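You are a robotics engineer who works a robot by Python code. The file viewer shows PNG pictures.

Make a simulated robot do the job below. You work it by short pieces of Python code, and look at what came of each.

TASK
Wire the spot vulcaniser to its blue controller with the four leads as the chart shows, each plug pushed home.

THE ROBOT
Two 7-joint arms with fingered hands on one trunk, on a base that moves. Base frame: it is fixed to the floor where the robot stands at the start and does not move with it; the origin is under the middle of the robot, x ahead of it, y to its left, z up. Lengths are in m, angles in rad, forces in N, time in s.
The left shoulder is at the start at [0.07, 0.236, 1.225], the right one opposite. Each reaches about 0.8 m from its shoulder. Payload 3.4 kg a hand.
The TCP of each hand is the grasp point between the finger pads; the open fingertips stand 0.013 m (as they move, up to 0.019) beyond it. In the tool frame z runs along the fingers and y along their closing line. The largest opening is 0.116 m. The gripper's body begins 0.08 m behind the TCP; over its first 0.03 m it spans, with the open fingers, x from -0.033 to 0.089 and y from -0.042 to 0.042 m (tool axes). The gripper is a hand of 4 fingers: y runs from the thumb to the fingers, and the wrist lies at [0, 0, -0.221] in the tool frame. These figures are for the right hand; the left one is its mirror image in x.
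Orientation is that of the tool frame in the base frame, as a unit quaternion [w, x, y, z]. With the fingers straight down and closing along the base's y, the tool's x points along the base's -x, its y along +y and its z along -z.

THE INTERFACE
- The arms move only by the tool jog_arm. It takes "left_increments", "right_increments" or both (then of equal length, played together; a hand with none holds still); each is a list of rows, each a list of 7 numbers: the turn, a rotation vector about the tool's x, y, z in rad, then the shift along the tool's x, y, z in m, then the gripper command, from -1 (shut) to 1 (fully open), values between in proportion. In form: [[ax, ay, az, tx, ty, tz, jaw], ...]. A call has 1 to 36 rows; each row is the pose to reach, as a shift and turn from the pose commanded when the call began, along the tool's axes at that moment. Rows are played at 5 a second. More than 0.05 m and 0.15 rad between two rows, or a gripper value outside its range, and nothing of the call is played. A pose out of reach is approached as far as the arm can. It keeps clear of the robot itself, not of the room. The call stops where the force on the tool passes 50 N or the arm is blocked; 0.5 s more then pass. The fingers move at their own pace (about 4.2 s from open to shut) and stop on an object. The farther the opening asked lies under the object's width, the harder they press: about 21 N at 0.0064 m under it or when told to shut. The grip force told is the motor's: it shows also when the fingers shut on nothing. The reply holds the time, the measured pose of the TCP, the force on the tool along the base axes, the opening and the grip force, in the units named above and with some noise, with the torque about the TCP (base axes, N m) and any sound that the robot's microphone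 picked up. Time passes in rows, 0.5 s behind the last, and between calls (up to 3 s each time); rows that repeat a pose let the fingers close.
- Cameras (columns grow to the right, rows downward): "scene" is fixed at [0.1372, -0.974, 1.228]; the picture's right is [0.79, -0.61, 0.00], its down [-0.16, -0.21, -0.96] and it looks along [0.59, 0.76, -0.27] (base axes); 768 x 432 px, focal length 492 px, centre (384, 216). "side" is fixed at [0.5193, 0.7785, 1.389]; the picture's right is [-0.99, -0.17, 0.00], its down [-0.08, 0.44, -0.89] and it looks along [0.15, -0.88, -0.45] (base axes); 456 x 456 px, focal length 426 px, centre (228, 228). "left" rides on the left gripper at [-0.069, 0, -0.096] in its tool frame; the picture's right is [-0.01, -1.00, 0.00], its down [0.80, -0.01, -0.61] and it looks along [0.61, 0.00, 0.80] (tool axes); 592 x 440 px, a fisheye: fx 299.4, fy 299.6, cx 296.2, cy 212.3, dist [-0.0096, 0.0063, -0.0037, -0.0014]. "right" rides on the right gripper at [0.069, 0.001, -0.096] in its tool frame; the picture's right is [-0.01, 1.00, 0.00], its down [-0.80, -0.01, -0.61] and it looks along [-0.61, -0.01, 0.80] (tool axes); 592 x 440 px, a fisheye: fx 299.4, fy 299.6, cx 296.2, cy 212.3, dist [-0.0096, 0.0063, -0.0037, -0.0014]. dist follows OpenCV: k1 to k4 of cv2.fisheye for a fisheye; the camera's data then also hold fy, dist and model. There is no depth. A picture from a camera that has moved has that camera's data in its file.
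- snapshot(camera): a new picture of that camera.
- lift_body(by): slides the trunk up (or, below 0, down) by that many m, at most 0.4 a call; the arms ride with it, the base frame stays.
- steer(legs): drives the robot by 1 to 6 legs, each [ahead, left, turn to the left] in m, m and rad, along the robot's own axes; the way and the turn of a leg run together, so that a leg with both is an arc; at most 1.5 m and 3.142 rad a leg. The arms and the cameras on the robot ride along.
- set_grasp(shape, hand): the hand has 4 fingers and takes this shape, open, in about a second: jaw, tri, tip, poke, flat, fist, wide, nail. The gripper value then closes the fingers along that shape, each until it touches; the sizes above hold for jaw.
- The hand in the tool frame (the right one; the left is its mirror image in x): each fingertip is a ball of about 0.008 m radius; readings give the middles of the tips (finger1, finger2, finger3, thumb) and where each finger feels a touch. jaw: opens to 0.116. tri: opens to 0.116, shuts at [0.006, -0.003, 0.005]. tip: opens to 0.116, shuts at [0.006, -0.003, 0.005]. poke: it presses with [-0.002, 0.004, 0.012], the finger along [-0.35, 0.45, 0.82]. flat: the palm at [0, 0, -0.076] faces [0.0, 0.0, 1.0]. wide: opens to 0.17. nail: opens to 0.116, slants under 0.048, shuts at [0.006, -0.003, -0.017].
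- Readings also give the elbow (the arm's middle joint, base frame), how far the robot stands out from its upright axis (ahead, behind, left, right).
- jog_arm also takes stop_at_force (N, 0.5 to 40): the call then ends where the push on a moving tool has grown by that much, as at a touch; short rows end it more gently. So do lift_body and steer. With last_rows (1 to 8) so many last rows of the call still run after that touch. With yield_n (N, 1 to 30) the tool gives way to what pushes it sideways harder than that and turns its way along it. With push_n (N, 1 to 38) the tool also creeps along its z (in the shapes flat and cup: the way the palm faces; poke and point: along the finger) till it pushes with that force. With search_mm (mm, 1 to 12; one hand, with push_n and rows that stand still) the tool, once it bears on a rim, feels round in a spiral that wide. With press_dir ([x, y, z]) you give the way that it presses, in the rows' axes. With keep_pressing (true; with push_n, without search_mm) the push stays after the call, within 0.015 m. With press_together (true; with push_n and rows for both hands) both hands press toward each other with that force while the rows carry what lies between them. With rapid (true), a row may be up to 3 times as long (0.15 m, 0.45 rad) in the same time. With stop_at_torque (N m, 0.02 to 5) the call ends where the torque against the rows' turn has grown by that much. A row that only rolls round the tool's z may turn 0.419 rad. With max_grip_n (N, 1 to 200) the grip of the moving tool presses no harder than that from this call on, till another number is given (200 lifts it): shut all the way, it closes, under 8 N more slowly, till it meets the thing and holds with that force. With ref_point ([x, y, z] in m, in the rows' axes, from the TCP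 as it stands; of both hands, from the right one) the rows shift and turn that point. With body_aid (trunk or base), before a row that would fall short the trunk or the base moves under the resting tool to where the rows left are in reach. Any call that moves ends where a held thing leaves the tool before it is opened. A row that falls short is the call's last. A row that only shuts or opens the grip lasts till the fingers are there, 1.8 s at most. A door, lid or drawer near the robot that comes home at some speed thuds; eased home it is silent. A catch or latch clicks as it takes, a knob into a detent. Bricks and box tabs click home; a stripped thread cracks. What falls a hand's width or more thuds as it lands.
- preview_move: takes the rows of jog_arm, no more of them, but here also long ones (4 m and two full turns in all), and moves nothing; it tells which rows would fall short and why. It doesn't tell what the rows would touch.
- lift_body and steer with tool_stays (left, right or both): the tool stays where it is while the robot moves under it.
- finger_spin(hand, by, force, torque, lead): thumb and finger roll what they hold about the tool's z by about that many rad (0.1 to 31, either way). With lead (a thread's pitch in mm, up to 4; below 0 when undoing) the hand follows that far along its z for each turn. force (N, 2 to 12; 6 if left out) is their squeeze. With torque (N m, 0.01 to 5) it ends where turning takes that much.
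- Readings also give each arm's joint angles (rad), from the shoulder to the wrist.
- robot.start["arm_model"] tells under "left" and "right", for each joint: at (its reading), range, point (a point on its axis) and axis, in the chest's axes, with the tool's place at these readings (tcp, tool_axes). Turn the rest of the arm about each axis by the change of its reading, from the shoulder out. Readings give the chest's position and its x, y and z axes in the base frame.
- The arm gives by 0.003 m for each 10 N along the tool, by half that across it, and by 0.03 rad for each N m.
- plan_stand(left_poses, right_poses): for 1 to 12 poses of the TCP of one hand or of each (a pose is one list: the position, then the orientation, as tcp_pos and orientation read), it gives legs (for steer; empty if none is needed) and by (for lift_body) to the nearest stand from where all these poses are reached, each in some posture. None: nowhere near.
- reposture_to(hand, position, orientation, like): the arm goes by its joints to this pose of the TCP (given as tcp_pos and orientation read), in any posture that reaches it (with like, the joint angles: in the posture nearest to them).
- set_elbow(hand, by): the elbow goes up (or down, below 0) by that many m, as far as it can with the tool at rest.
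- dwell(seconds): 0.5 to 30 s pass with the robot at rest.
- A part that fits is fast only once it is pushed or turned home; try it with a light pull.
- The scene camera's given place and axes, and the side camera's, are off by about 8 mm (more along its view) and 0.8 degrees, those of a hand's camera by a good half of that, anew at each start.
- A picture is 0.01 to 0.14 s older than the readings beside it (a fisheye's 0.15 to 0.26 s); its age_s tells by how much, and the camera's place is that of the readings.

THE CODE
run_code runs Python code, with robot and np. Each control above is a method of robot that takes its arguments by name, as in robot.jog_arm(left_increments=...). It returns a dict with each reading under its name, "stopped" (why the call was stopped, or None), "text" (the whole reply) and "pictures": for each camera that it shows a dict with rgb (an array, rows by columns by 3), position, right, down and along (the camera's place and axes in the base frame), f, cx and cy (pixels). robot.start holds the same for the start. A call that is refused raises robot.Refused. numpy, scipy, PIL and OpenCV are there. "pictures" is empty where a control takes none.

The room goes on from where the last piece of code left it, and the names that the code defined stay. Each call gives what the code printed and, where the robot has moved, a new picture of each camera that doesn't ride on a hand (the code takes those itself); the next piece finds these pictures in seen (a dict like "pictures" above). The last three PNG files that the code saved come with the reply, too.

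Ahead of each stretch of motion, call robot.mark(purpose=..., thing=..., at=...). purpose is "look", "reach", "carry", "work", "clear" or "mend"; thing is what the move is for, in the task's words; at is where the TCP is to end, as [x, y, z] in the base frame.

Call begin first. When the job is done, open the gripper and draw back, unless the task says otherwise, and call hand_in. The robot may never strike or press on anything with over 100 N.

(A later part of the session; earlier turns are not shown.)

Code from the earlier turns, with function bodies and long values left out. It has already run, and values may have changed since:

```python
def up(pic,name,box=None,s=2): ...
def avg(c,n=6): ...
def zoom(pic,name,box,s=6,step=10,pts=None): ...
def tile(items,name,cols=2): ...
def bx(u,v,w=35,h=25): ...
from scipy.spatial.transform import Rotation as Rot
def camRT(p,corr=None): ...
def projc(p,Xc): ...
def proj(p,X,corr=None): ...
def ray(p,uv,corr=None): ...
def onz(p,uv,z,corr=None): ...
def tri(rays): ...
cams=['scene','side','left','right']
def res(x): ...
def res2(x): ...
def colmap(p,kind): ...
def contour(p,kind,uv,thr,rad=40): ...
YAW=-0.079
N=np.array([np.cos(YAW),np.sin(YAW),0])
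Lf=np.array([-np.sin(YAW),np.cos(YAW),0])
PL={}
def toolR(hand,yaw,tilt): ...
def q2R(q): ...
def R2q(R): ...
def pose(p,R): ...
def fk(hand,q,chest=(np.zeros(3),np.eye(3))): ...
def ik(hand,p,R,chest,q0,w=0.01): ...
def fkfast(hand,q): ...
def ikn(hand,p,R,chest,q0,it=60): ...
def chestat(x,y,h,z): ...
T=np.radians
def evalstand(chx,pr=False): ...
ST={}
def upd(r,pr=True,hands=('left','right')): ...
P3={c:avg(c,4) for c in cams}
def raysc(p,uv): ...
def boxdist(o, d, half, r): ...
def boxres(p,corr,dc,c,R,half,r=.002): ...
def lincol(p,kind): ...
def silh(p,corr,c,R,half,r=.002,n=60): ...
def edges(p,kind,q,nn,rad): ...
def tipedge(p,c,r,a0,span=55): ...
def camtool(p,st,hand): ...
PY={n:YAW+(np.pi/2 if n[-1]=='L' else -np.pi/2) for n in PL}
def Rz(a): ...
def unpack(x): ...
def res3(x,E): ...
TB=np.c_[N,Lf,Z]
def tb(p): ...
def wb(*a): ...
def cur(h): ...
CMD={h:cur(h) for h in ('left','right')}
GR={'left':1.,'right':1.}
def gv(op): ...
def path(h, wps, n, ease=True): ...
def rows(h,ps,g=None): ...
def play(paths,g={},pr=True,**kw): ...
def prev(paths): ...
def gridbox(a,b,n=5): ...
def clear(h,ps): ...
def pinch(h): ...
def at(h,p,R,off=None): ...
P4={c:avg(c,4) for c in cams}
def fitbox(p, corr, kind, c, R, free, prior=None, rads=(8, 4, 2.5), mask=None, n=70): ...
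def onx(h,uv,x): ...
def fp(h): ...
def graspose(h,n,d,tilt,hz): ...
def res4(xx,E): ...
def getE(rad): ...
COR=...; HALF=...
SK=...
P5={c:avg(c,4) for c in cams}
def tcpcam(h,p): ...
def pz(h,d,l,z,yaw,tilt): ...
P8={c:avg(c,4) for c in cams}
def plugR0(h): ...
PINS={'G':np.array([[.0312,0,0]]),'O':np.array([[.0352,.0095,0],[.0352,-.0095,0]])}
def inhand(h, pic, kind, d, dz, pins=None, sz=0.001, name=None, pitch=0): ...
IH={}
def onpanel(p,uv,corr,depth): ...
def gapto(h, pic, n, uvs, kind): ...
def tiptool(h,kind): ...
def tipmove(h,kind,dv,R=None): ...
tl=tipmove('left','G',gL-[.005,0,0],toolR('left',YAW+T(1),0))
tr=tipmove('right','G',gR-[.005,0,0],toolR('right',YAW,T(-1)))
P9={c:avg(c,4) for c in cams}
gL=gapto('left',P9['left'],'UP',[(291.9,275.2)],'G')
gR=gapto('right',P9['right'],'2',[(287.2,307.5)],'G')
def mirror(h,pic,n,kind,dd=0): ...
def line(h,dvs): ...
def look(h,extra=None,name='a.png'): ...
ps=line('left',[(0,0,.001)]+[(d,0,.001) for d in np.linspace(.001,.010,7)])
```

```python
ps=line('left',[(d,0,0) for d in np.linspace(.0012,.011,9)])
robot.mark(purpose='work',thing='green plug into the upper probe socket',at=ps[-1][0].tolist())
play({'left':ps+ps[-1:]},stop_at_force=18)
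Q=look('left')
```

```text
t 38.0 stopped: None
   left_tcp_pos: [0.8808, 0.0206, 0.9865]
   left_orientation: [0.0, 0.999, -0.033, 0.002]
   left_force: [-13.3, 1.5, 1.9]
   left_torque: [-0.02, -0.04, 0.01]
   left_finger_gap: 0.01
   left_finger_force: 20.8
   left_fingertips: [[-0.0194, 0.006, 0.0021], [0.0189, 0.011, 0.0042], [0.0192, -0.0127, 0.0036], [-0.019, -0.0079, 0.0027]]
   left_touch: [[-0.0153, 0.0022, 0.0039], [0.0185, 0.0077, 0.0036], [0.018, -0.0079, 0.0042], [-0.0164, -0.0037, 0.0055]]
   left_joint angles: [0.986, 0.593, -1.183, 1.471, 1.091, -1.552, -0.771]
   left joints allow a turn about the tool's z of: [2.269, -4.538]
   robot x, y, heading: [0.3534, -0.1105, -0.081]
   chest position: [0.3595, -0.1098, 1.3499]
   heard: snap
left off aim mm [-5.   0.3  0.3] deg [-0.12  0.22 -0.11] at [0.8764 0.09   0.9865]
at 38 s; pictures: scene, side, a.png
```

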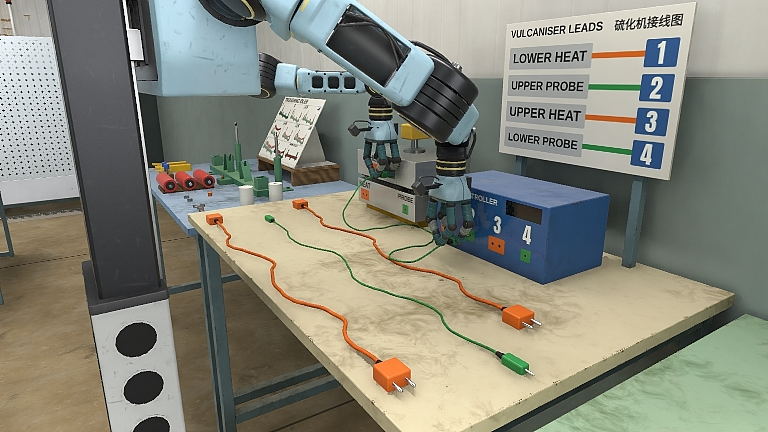

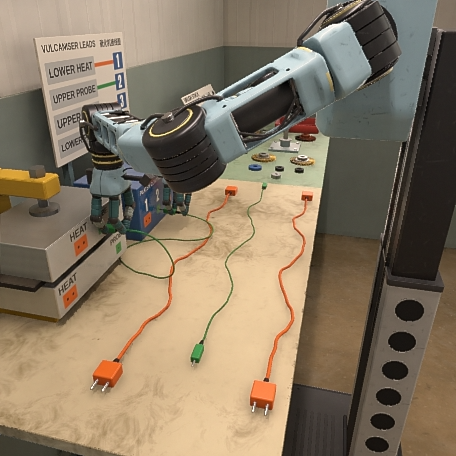

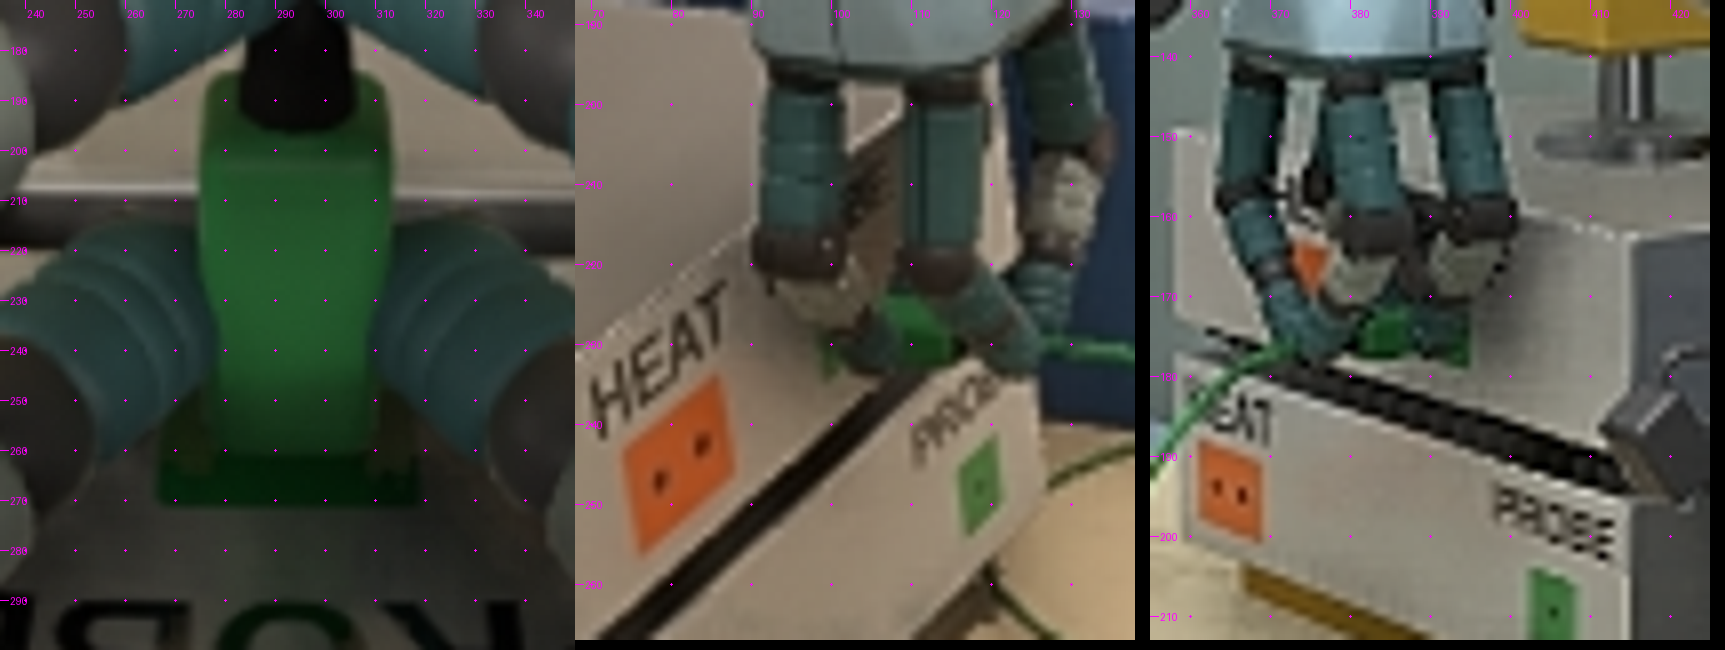

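```python
CMD['left']=ps[-1]
def play(paths,g={},pr=True,**kw):
    a={h+'_increments':rows(h,ps,g.get(h)) for h,ps in paths.items()}
    r=upd(robot.jog_arm(**a,**kw),False)
    print('t',r['clock'],'stopped:',r['stopped'],'| chest',r['chest position'],[l for l in r['text'].split('\n') if not l.startswith(('left','right','clock','chest','robot x','stands','trunk','stopped in'))])
    for h,ps in paths.items():
        GR[h]=a[h+'_increments'][-1][6];m=cur(h)
        e=m[0]-ps[-1][0];er=Rot.from_matrix(m[1]@ps[-1][1].T).as_rotvec()
        print(h,'off aim mm',np.round(tb(e)*1000,1),'deg',np.round(np.degrees(tb(er)),2),'at',tb(m[0]),'F',np.round(tb(r[h+'_force']),1),'mean',np.round(tb(r[h+'_mean force']),1) if h+'_mean force' in r else None,'T',r[h+'_torque'],'gap',r[h+'_finger_gap'],r[h+'_finger_force'])
        if pr: print('   tips',r[h+'_fingertips'],'\n   touch',r.get(h+'_touch'),'\n   q',r[h+'_joint angles'])
        CMD[h]=m if (r['stopped'] or 'push_n' in kw or 'yield_n' in kw or np.linalg.norm(e)>.015) else ps[-1]
    return r
ps=line('left',[(d,0,0) for d in (-.003,-.0055,-.0065,-.0065,-.0065)])
robot.mark(purpose='work',thing='light pull on the upper probe plug',at=ps[-1][0].tolist())
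play({'left':ps})
Q=look('left')
tile([(Q['left'],(255,225,330,300),9),(Q['right'],(250,255,325,330),9)],'a.png')
```

```text
t 39.1 stopped: None | chest [0.3642, -0.1102, 1.3493] []
left off aim mm [0.8 0.2 0.2] deg [-0.22 -0.13 -0.12] at [0.8757 0.09   0.9864] F [-0.4 -0.5  1.9] mean [-1.  -0.4  1.9] T [-0.03, -0.08, -0.03] gap 0.01 20.8
   tips [[-0.0194, 0.006, 0.0021], [0.0189, 0.011, 0.0042], [0.0192, -0.0127, 0.0036], [-0.019, -0.0079, 0.0027]] 
   touch [[-0.0154, 0.0018, 0.0042], [0.0197, 0.0082, 0.004], [0.0187, -0.0081, 0.0043], [-0.0147, -0.0032, 0.0045]] 
   q [0.979, 0.609, -1.182, 1.504, 1.086, -1.552, -0.756]
at 39 s; pictures: scene, side, a.png
```

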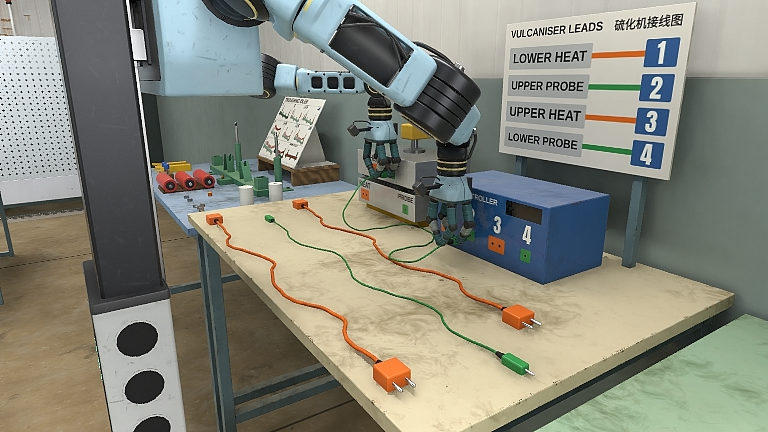

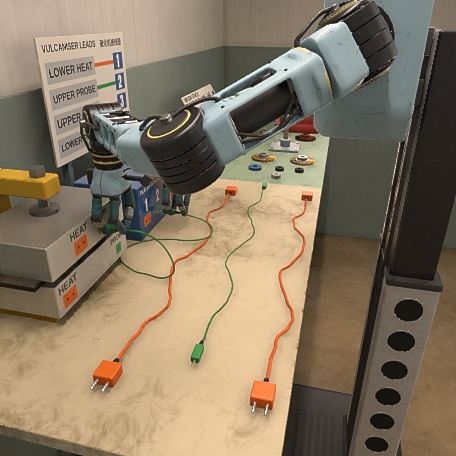

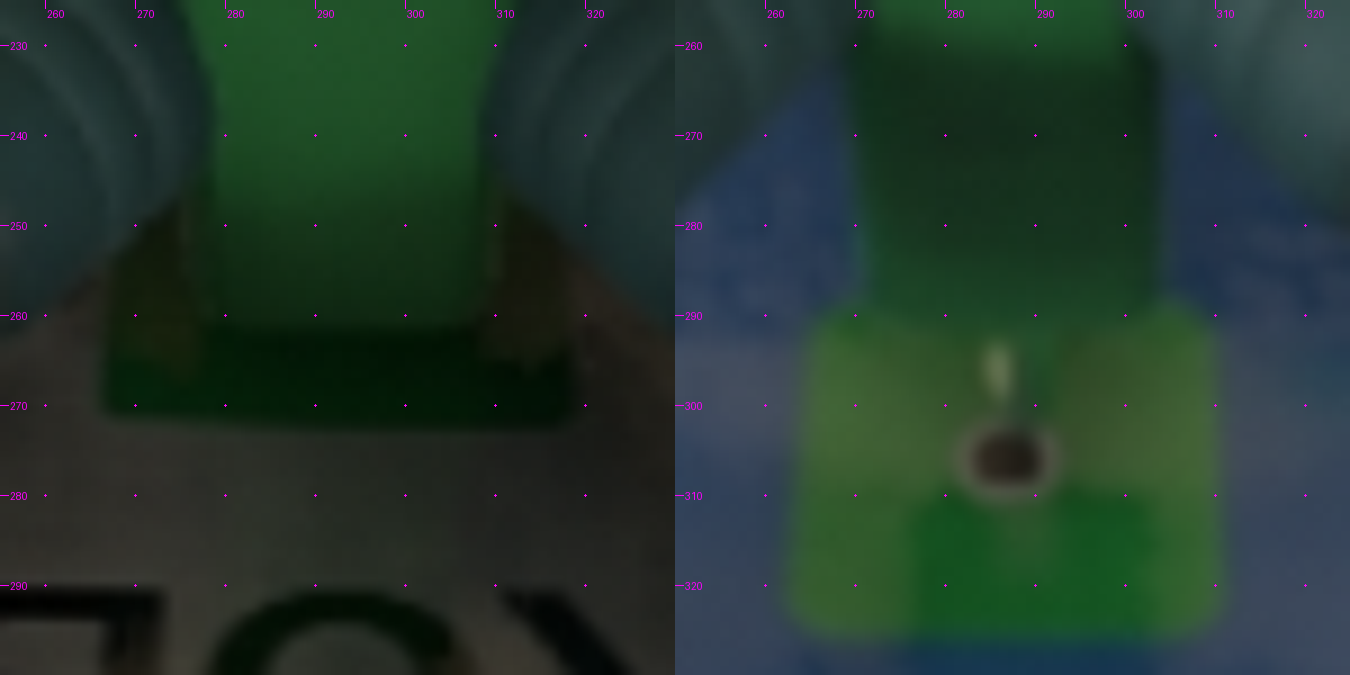

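```python
ps=line('left',[(d,0,0) for d in (-.002,-.002,-.002)])
play({'left':ps},pr=False)
Q=look('left')
tile([(Q['left'],(255,225,330,300),9),(Q['right'],(250,255,325,330),9)],'a.png')
```

```text
t 39.8 stopped: None | chest [0.3648, -0.1117, 1.3507] []
left off aim mm [2.5 0.2 0.1] deg [-0.22 -0.24 -0.  ] at [0.8754 0.09   0.9863] F [ 6.3 -0.2  0.7] mean [ 4.9 -0.4  2.3] T [0.0, -0.09, -0.02] gap 0.01 20.7
at 40 s; pictures: scene, side, a.png
```

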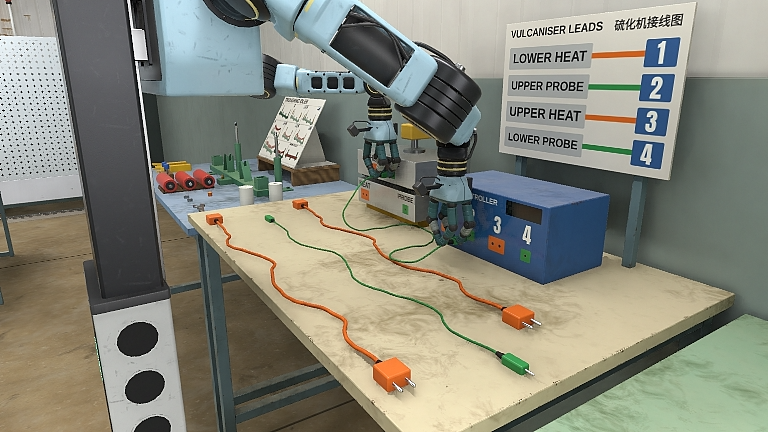

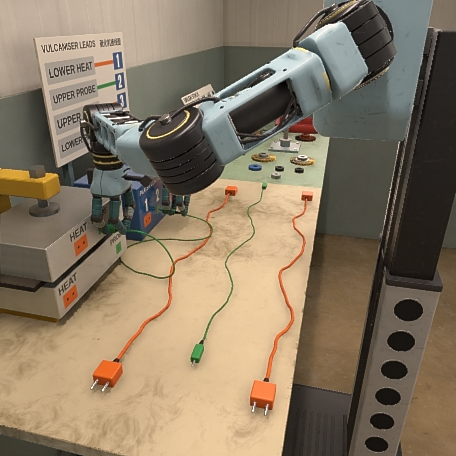

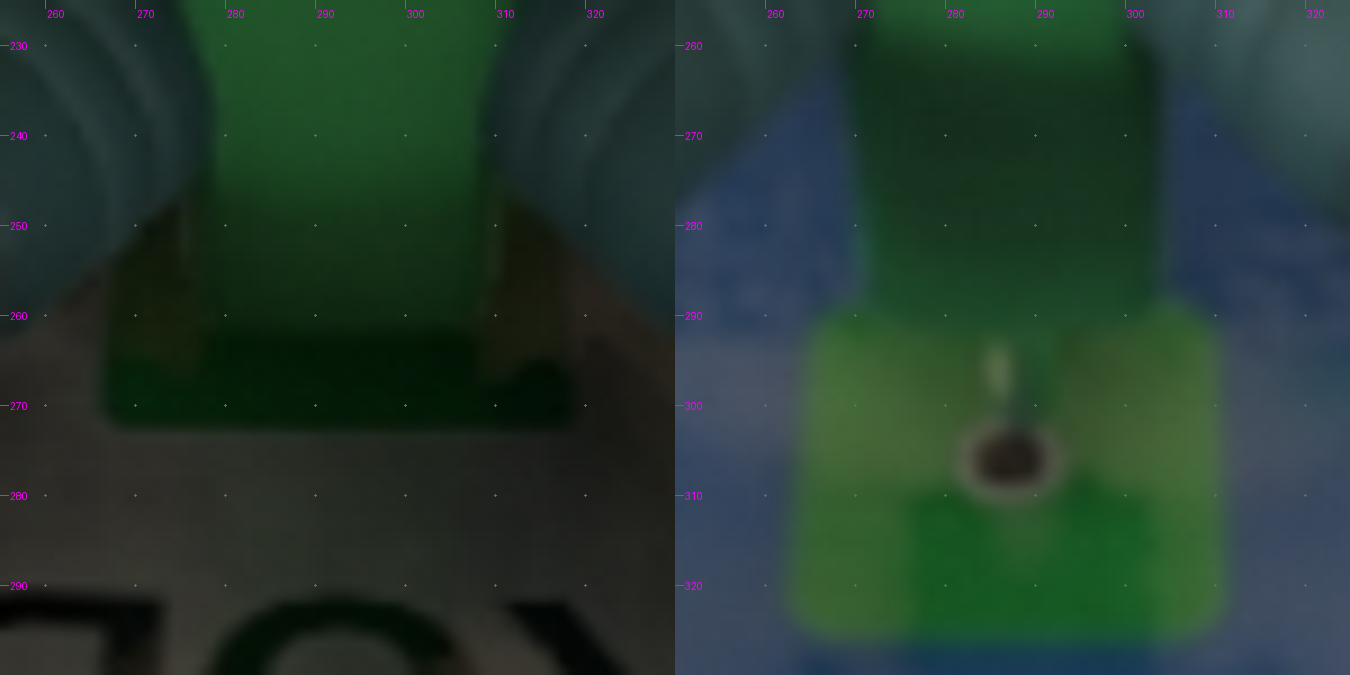

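```python
robot.mark(purpose='clear',thing='upper probe plug',at=(CMD['left'][0]+wb(.002,0,.0005)).tolist())
play({'left':line('left',[(.002,0,.0005)]*2)},{'left':[-1,gv(.032)]})
hv_=graspose('left','O2L',.017,T(9),.05)
pl_=path('left',[line('left',[(-.008,0,.028)])[0],pz('left',.82,.2,1.0,40,4),hv_],22)
print(clear('left',pl_))
robot.mark(purpose='reach',thing='left plug of the far orange heat lead',at=hv_[0].tolist())
play({'left':pl_},{'left':np.linspace(gv(.034),gv(.052),22)},pr=False)
P10={c:avg(c,4) for c in cams}
tile([(P10['side'],bx(110,228,28,28),12),(P10['right'],(250,255,325,330),9),(P10['left'],(180,40,405,265),3),(P10['scene'],bx(385,175,28,28),12)],'a.png')
```

```text
t 41.1 stopped: None | chest [0.3625, -0.1098, 1.3499] []
left off aim mm [ 0.4  0.3 -0.4] deg [-0.37  0.56 -0.  ] at [0.8753 0.0901 0.9863] F [0.3 0.3 0.6] mean None T [-0.01, -0.01, -0.02] gap 0.0322 0.1
   tips [[-0.0195, 0.024, 0.0051], [0.0187, 0.0247, 0.0046], [0.019, -0.024, 0.0039], [-0.0182, -0.0254, 0.0039]] 
   touch None 
   q [0.981, 0.604, -1.178, 1.492, 1.096, -1.557, -0.763]
{'body': 51, 'plate': 56, 'cam': 108, 'wrist': 76}
t 46.0 stopped: None | chest [0.3632, -0.1081, 1.3494] []
left off aim mm [ 0.2  0.3 -1.8] deg [-0.33  0.48 -0.2 ] at [0.7662 0.3407 0.9007] F [-0.1 -0.8  1.2] mean None T [0.01, 0.01, 0.01] gap 0.0512 0.0
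at 47 s; pictures: scene, side, a.png
```

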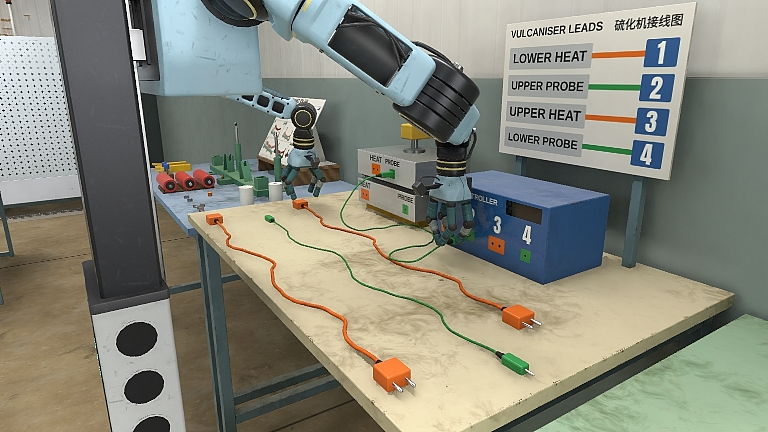

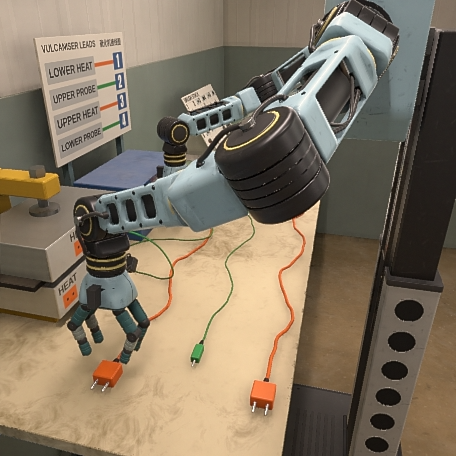

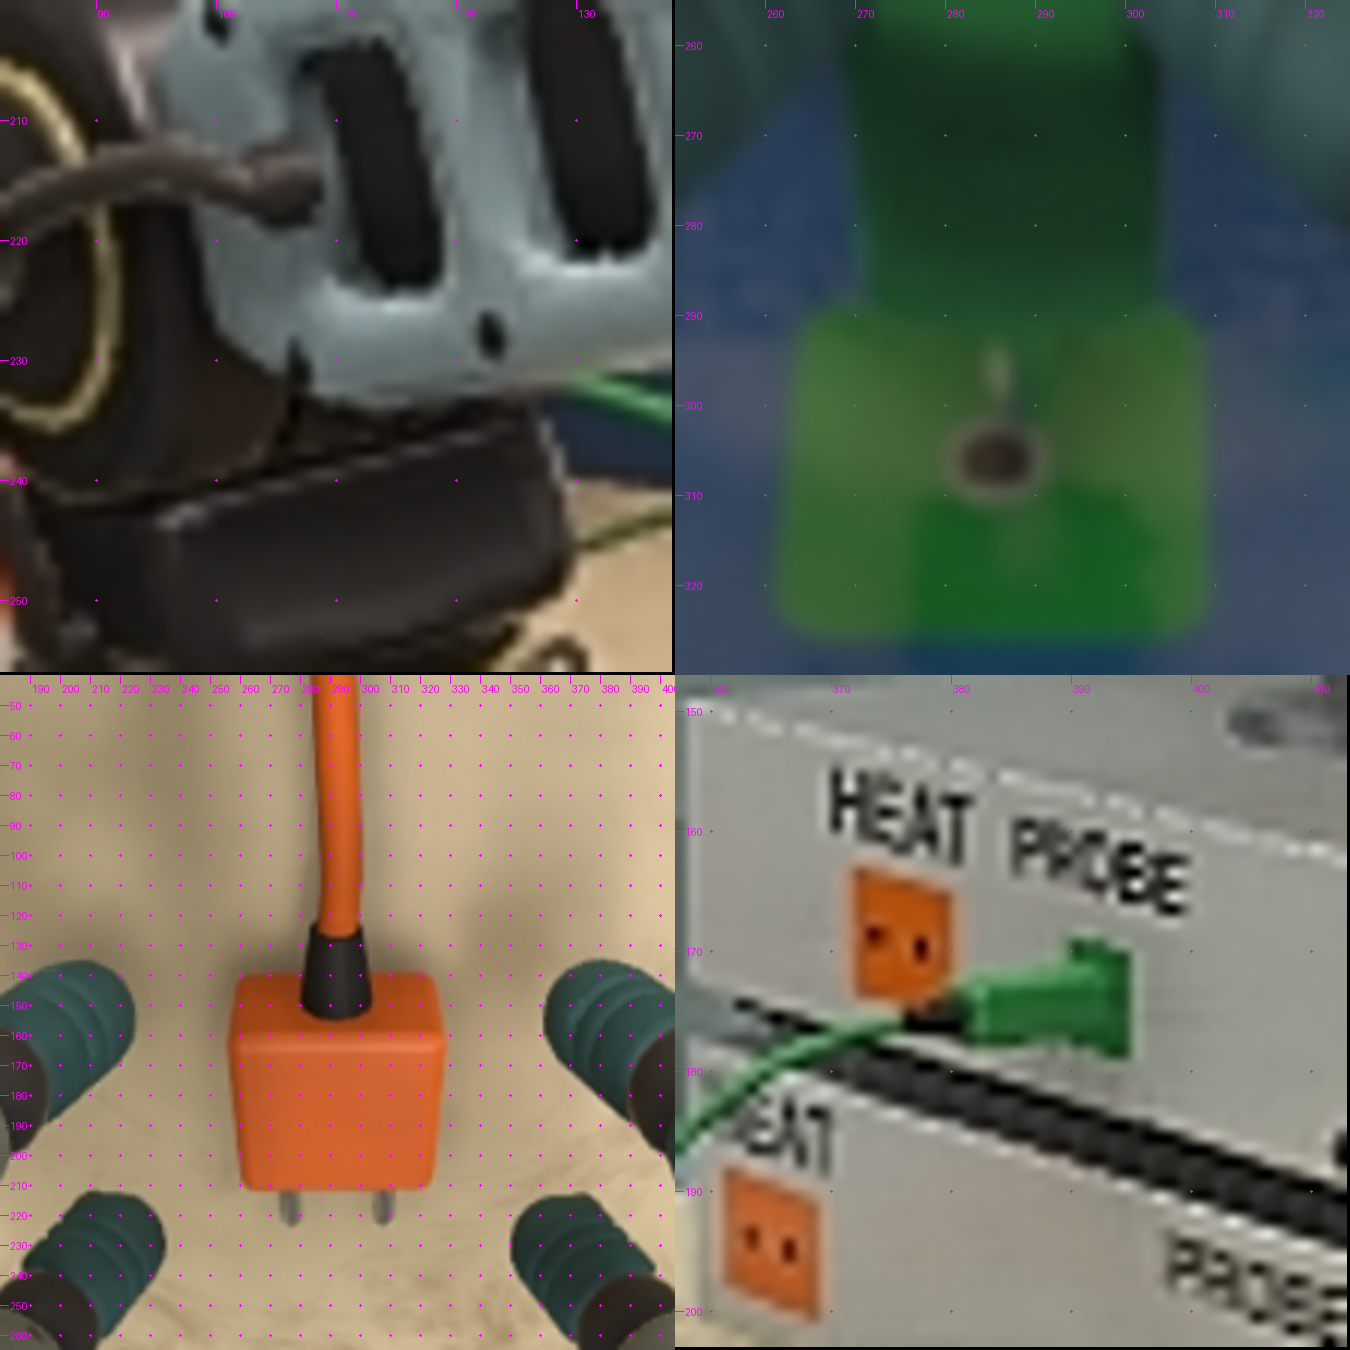

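```python
gR=gapto('right',P10['right'],'2',[(285.5,306.1)],'G')
dl,dz=gR[1],.0013
ps=line('right',[(0,dl,dz)]+[(d,dl,dz+max(0,d-.003)*.12) for d in np.linspace(.001,.007,5)])
robot.mark(purpose='work',thing='green plug into socket 2',at=ps[-1][0].tolist())
play({'right':ps},stop_at_force=5)
print(clear('right',[cur('right')]))
Q=look('right')
```

```text
right tcp cam [ 0.8493 -0.2087  0.8992] read [ 0.8501 -0.2081  0.8991] cmd [ 0.8514 -0.2087  0.8992]
  holes [[ 0.9101 -0.2111  0.8947]] tips [[ 0.9056 -0.2096  0.8947]] plug ypr [ 0.2  6.4 -0. ]
  gap mm [ 4.5 -1.5 -0. ]
t 48.7 stopped: None | chest [0.3617, -0.1087, 1.3503] []
right off aim mm [-1.9 -0.1  0.9] deg [ 0.08 -0.19  0.17] at [ 0.8566 -0.2103  0.9019] F [-3.2 -0.5  0.3] mean None T [0.0, 0.04, 0.01] gap 0.0 21.5
   tips [[0.019, 0.0068, 0.006], [-0.0189, 0.0114, 0.0049], [-0.0198, -0.014, 0.005], [0.0192, -0.004, 0.0049]] 
   touch [None, [-0.019, 0.0066, 0.0055], [-0.0197, -0.0091, 0.0054], None] 
   q [0.89, 0.464, -1.286, 1.335, 1.005, -1.398, -0.738]
{'body': 20, 'plate': 1, 'cam': 108, 'wrist': 32}
at 49 s; pictures: scene, side, a.png
```

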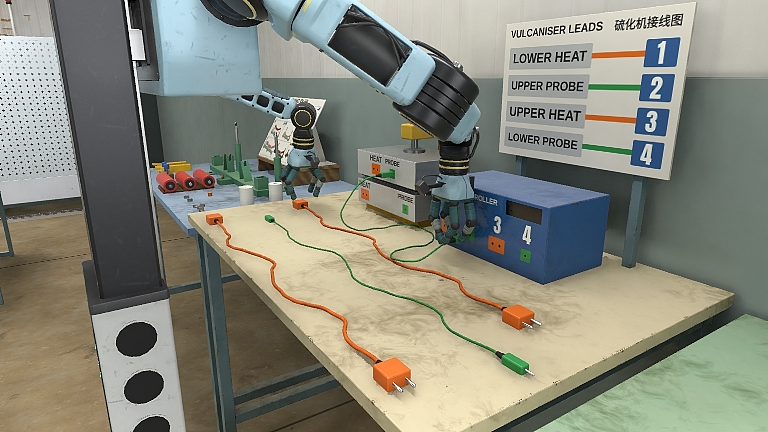

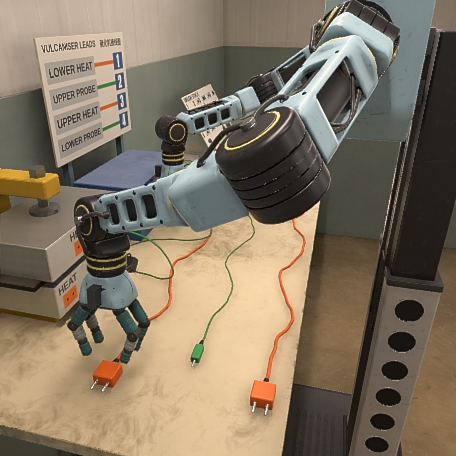

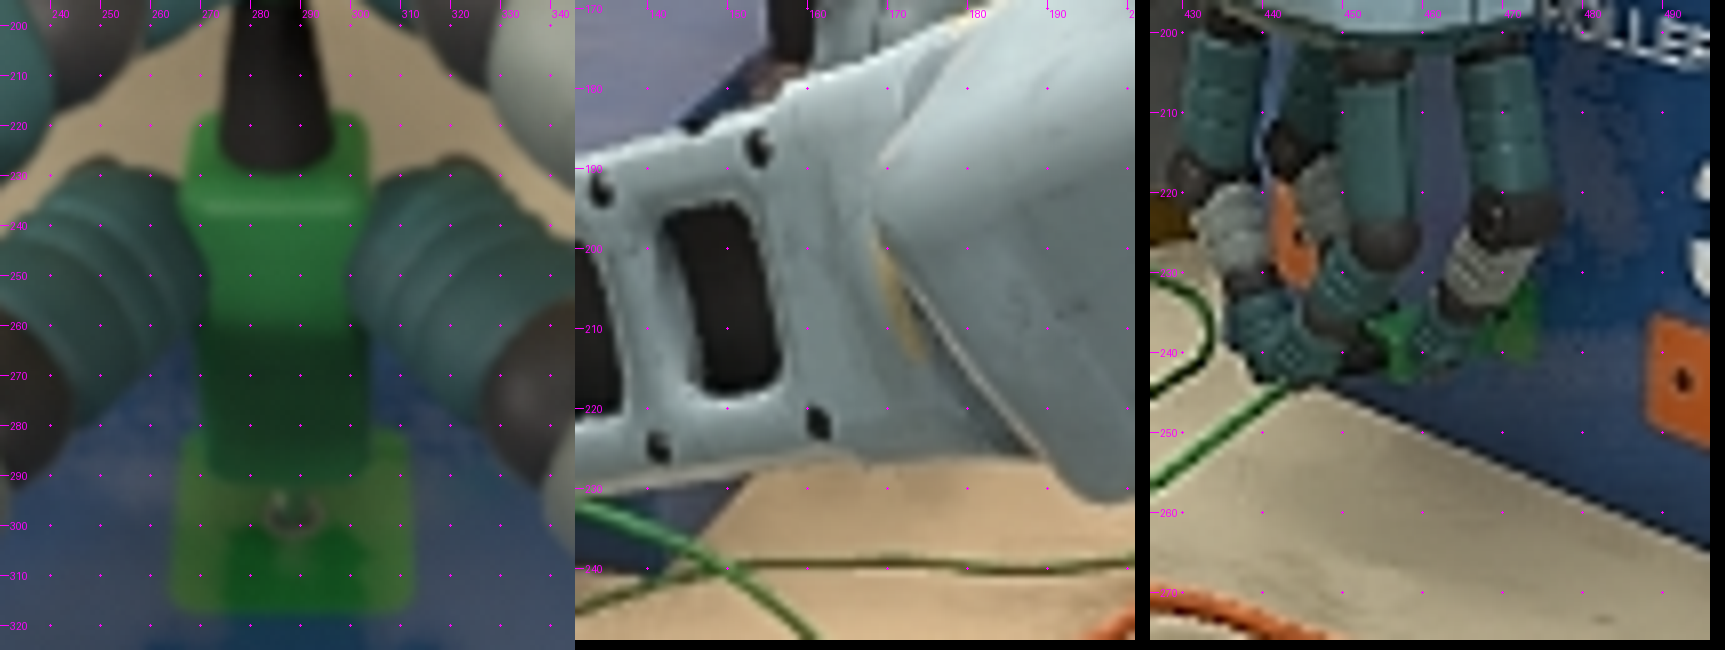

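```python
def pivot(h,dvs,tilts):
    p,R=CMD[h];c=p+R@fp(h);out=[]
    for d,t in zip(dvs,tilts):
        R2=Rot.from_rotvec(-Lf*T(t)).as_matrix()@R;out.append((c+wb(*d)-R2@fp(h),R2))
    return out
u=np.linspace(0,1,7)[1:]
ps=pivot('right',[(.003*k,0,.003*k) for k in u],3*u)
print(clear('right',ps[-1:]))
robot.mark(purpose='work',thing='green plug into socket 2',at=ps[-1][0].tolist())
play({'right':ps},stop_at_force=10)
Q=look('right')
```

```text
{'body': 19, 'plate': 1, 'cam': 107, 'wrist': 35}
t 50.2 stopped: None | chest [0.3618, -0.1091, 1.3502] []
right off aim mm [-1.9 -0.3 -1. ] deg [-0.16  0.16  0.05] at [ 0.8593 -0.2104  0.902 ] F [-4.8  0.3  0.3] mean None T [0.02, 0.12, -0.04] gap 0.0 21.3
   tips [[0.019, 0.0068, 0.006], [-0.0183, 0.0118, 0.0046], [-0.0198, -0.014, 0.005], [0.0192, -0.004, 0.0049]] 
   touch [None, [-0.0186, 0.007, 0.0043], [-0.019, -0.0088, 0.005], None] 
   q [0.883, 0.482, -1.29, 1.375, 0.967, -1.374, -0.707]
at 50 s; pictures: scene, side, a.png
```

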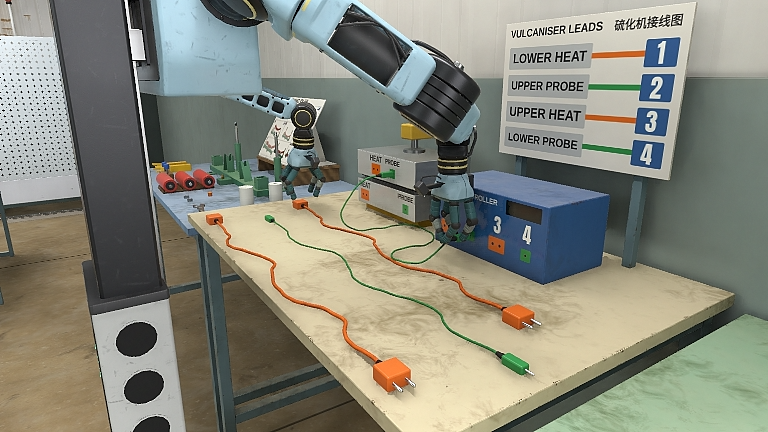

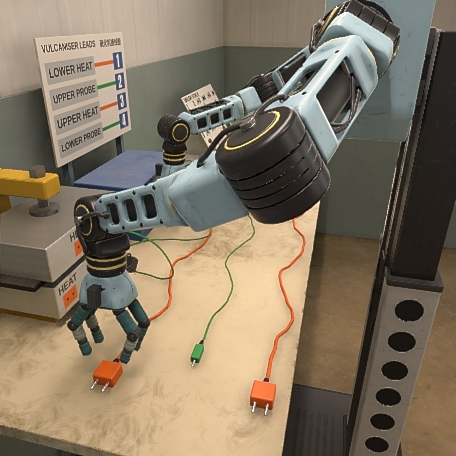

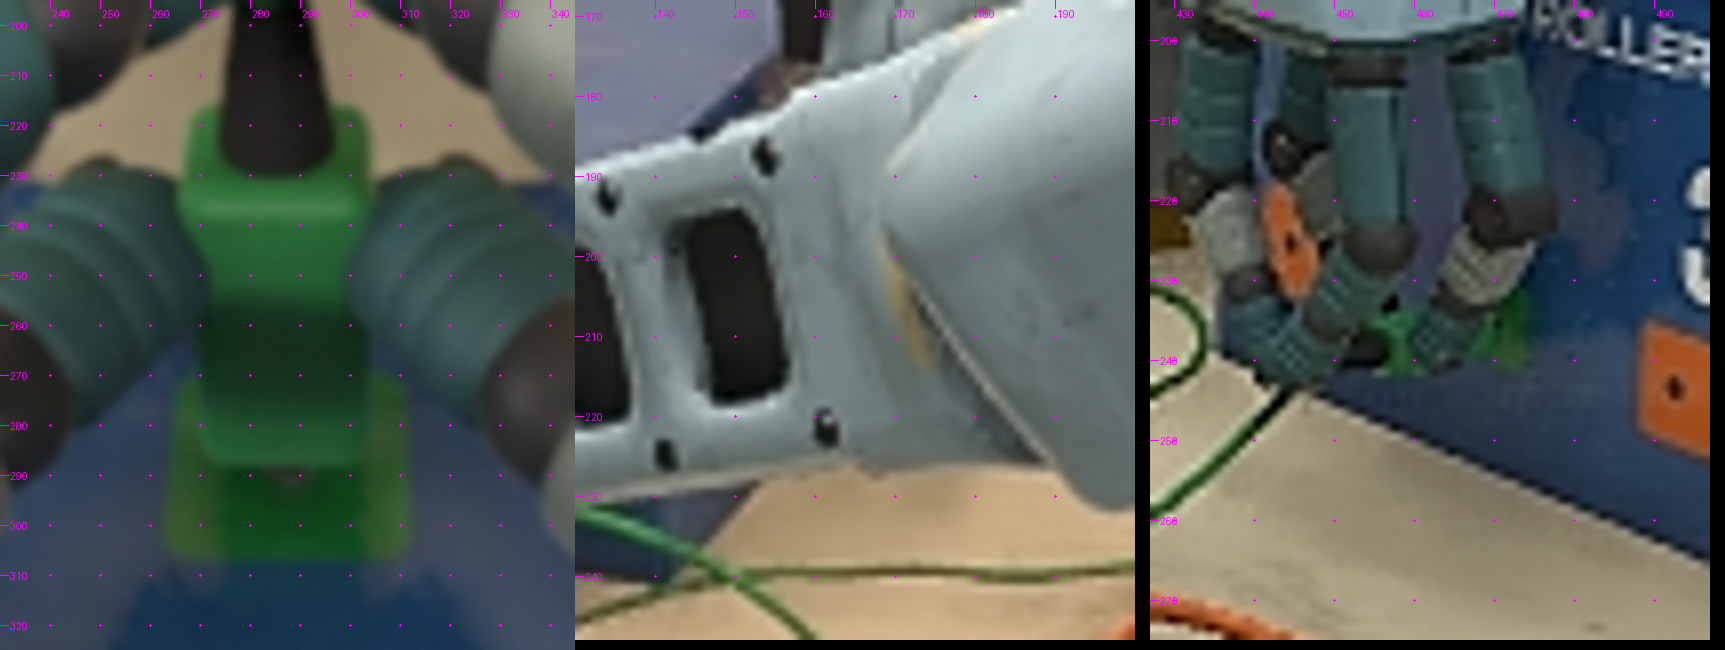

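```python
u=np.linspace(0,1,10)[1:]
ps=pivot('right',[(.0105*k,0,.0018*min(1,2.5*k)) for k in u],2*np.minimum(1,2*u))
robot.mark(purpose='work',thing='green plug into socket 2',at=ps[-1][0].tolist())
play({'right':ps+ps[-1:]},stop_at_force=14)
print(clear('right',[cur('right')]))
Q=look('right')
```

```text
t 52.5 stopped: None | chest [0.3592, -0.1085, 1.3495] ['heard: snap']
right off aim mm [-6.4  0.4 -0.5] deg [-0.32  0.43  0.04] at [ 0.8652 -0.2098  0.9037] F [-12.3   0.6  -0.2] mean None T [0.02, 0.2, -0.01] gap 0.0 21.1
   tips [[0.019, 0.0068, 0.006], [-0.0183, 0.0118, 0.0046], [-0.0198, -0.014, 0.005], [0.0192, -0.004, 0.0049]] 
   touch [None, [-0.0191, 0.0066, 0.0049], [-0.0187, -0.0084, 0.005], None] 
   q [0.885, 0.48, -1.292, 1.368, 0.942, -1.353, -0.705]
{'body': 17, 'plate': 1, 'cam': 106, 'wrist': 36}
at 52 s; pictures: scene, side, a.png
```

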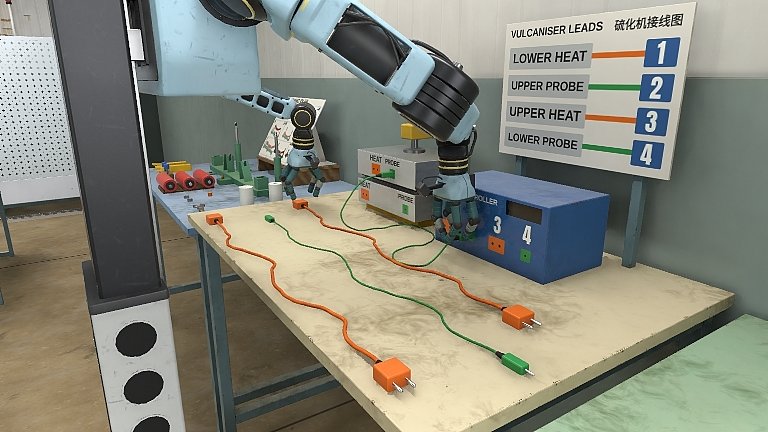

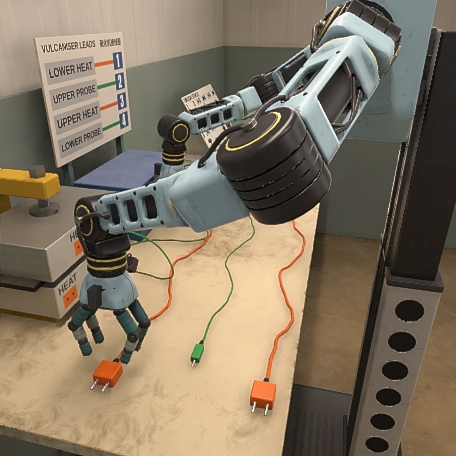

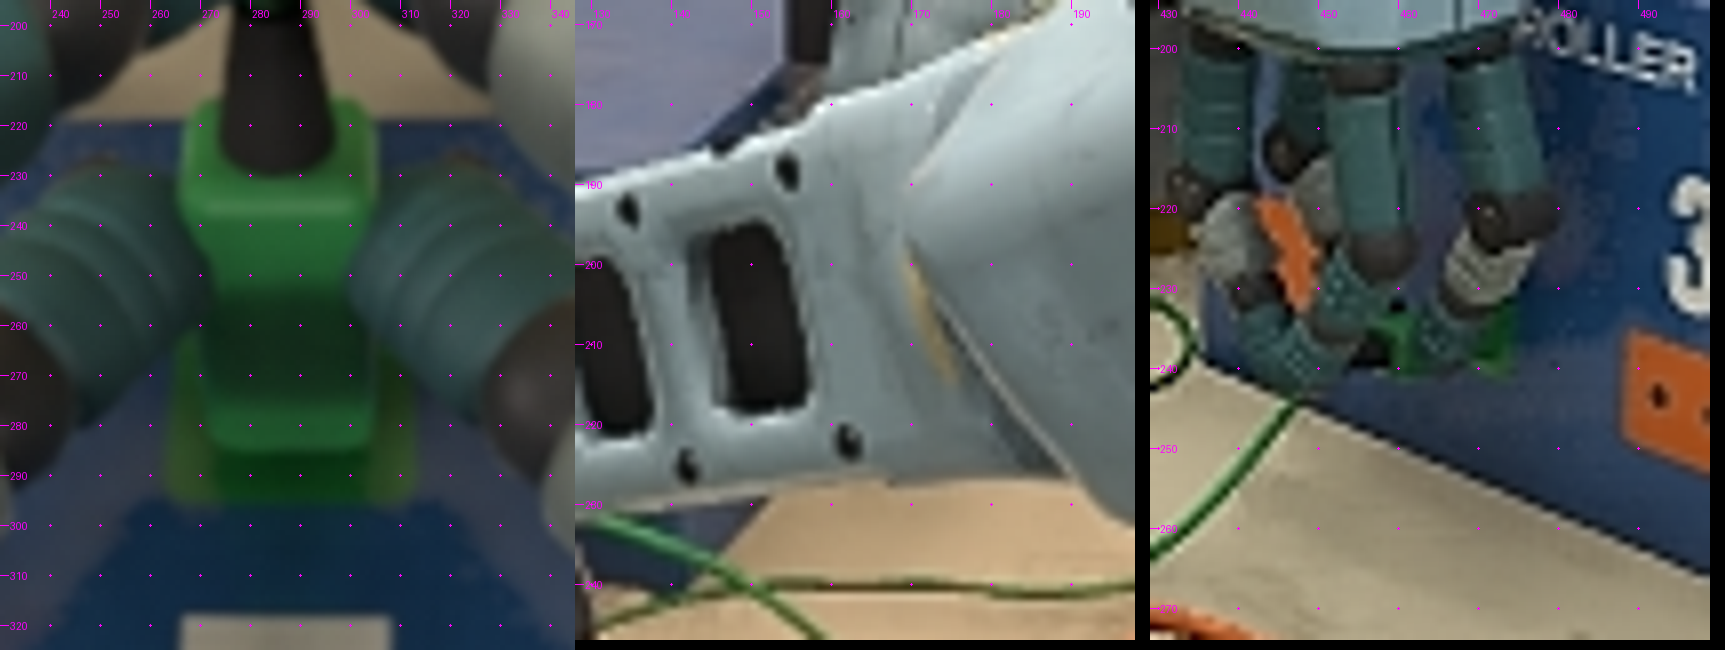

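```python
ps=line('right',[(d,0,0) for d in (-.003,-.006,-.0078,-.0078,-.0078)])
robot.mark(purpose='work',thing='light pull on the plug in socket 2',at=ps[-1][0].tolist())
play({'right':ps},pr=False)
Q=look('right')
```

```text
t 53.6 stopped: None | chest [0.3648, -0.1101, 1.3503] []
right off aim mm [ 0.9 -0.4 -0.3] deg [-0.29 -0.02 -0.18] at [ 0.8646 -0.2105  0.9039] F [ 6.   0.1 -0.2] mean [4.1 0.4 0.2] T [0.02, 0.16, 0.01] gap 0.0 21.3
at 54 s; pictures: scene, side, a.png
```

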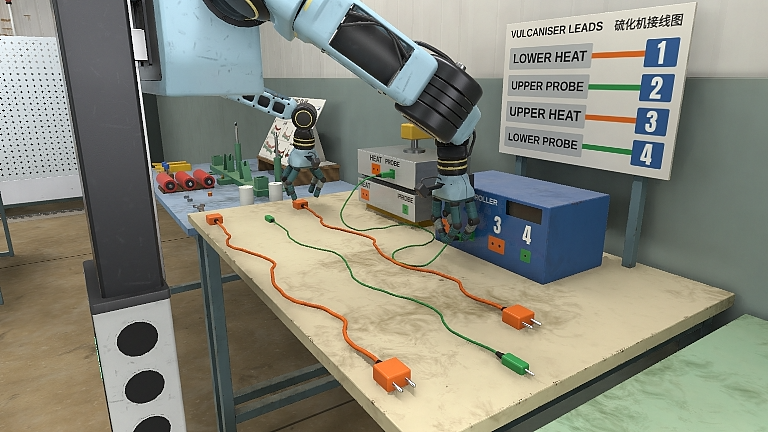

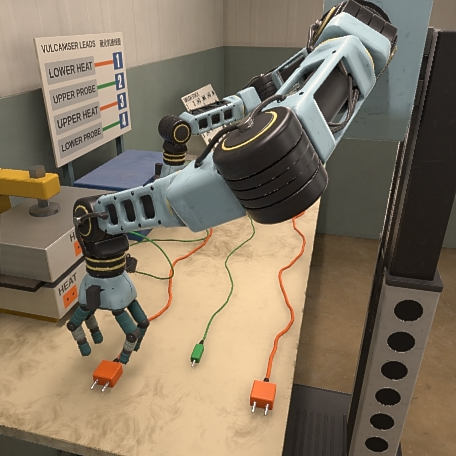

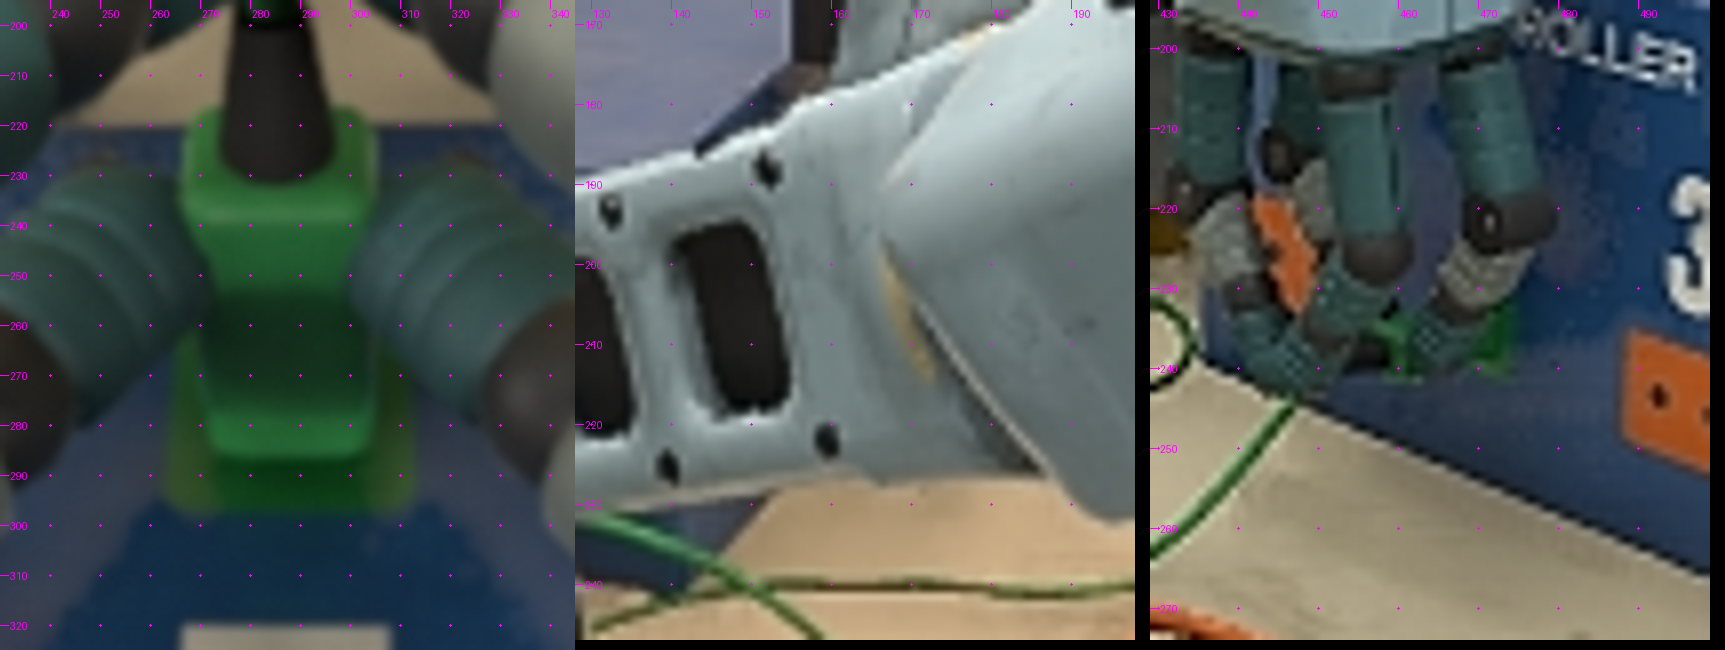

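```python
robot.mark(purpose='clear',thing='plug in socket 2',at=(CMD['right'][0]+wb(.001,0,0)).tolist())
play({'right':line('right',[(.001,0,0)]*2)},{'right':[-1,gv(.03)]},pr=False)
hv_=graspose('right','O2R',.017,T(10),.05)
pr_=path('right',[line('right',[(-.015,0,.026)])[0],pz('right',.80,-.34,.945,-45,7),hv_],22)
print(clear('right',pr_))
robot.mark(purpose='reach',thing='right plug of the far orange heat lead',at=hv_[0].tolist())
play({'right':pr_},{'right':np.linspace(gv(.033),gv(.052),22)},pr=False)
P11={c:avg(c,4) for c in cams}
def locate(h,n,pic):
    c,R,e,m=fitbox(pic,COR[h],n[0],PL[n],Rz(PY[n]),[1e-4,1e-4,.1,.01,.01,.001])
    p,_=tcpcam(h,pic);y=np.arctan2(R[1,0],R[0,0])
    print(n,tb(c),'was',tb(PL[n]),'yaw',np.degrees(y-YAW),len(e),round(m,2),'tcp cam',tb(p),'read',tb(cur(h)[0]),'cmd',tb(CMD[h][0]))
    PL[n]=c+(CMD[h][0]-p)*[1,1,0];PY[n]=y
    q,_=silh(pic,COR[h],c,R,HALF[n[0]],n=40)
    return (pic,bx(*q.mean(0),55,70),6,np.r_[q,proj(pic,c+PINS[n[0]]@R.T,COR[h])]),c,R
a=locate('left','O2L',P11['left']);b=locate('right','O2R',P11['right'])
tile([a[0],b[0]],'a.png');zoom(P11['scene'],'b.png',(320,150,520,290),6)
```

```text
t 54.9 stopped: None | chest [0.3624, -0.1093, 1.3488] []
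right off aim mm [-1.1 -0.7 -0.8] deg [-0.18 -0.25  0.05] at [ 0.8636 -0.2109  0.9034] F [ 0.2  0.1 -0.9] mean None T [-0.02, 0.02, 0.01] gap 0.0304 0.0
{'body': 22, 'plate': 9, 'cam': 110, 'wrist': 45}
t 59.8 stopped: None | chest [0.3625, -0.1093, 1.3499] []
right off aim mm [-1.6 -0.5 -0.9] deg [-0.15 -0.01  0.18] at [ 0.7626 -0.4636  0.9012] F [-0.4  0.3  0.5] mean None T [-0.01, -0.02, 0.0] gap 0.0515 0.0
O2L [0.7657 0.3596 0.8613] was [0.7662 0.3594 0.8611] yaw 89.87409862448995 64 0.1 tcp cam [0.7652 0.3394 0.9006] read [0.7667 0.3403 0.9027] cmd [0.766  0.3404 0.9025]
O2R [ 0.7633 -0.4828  0.8608] was [ 0.764  -0.4821  0.8611] yaw -90.39355675496752 64 0.14 tcp cam [ 0.7629 -0.4653  0.9011] read [ 0.7626 -0.4636  0.9012] cmd [ 0.7641 -0.4631  0.9021]
at 60 s; pictures: scene, side, a.png, b.png
```

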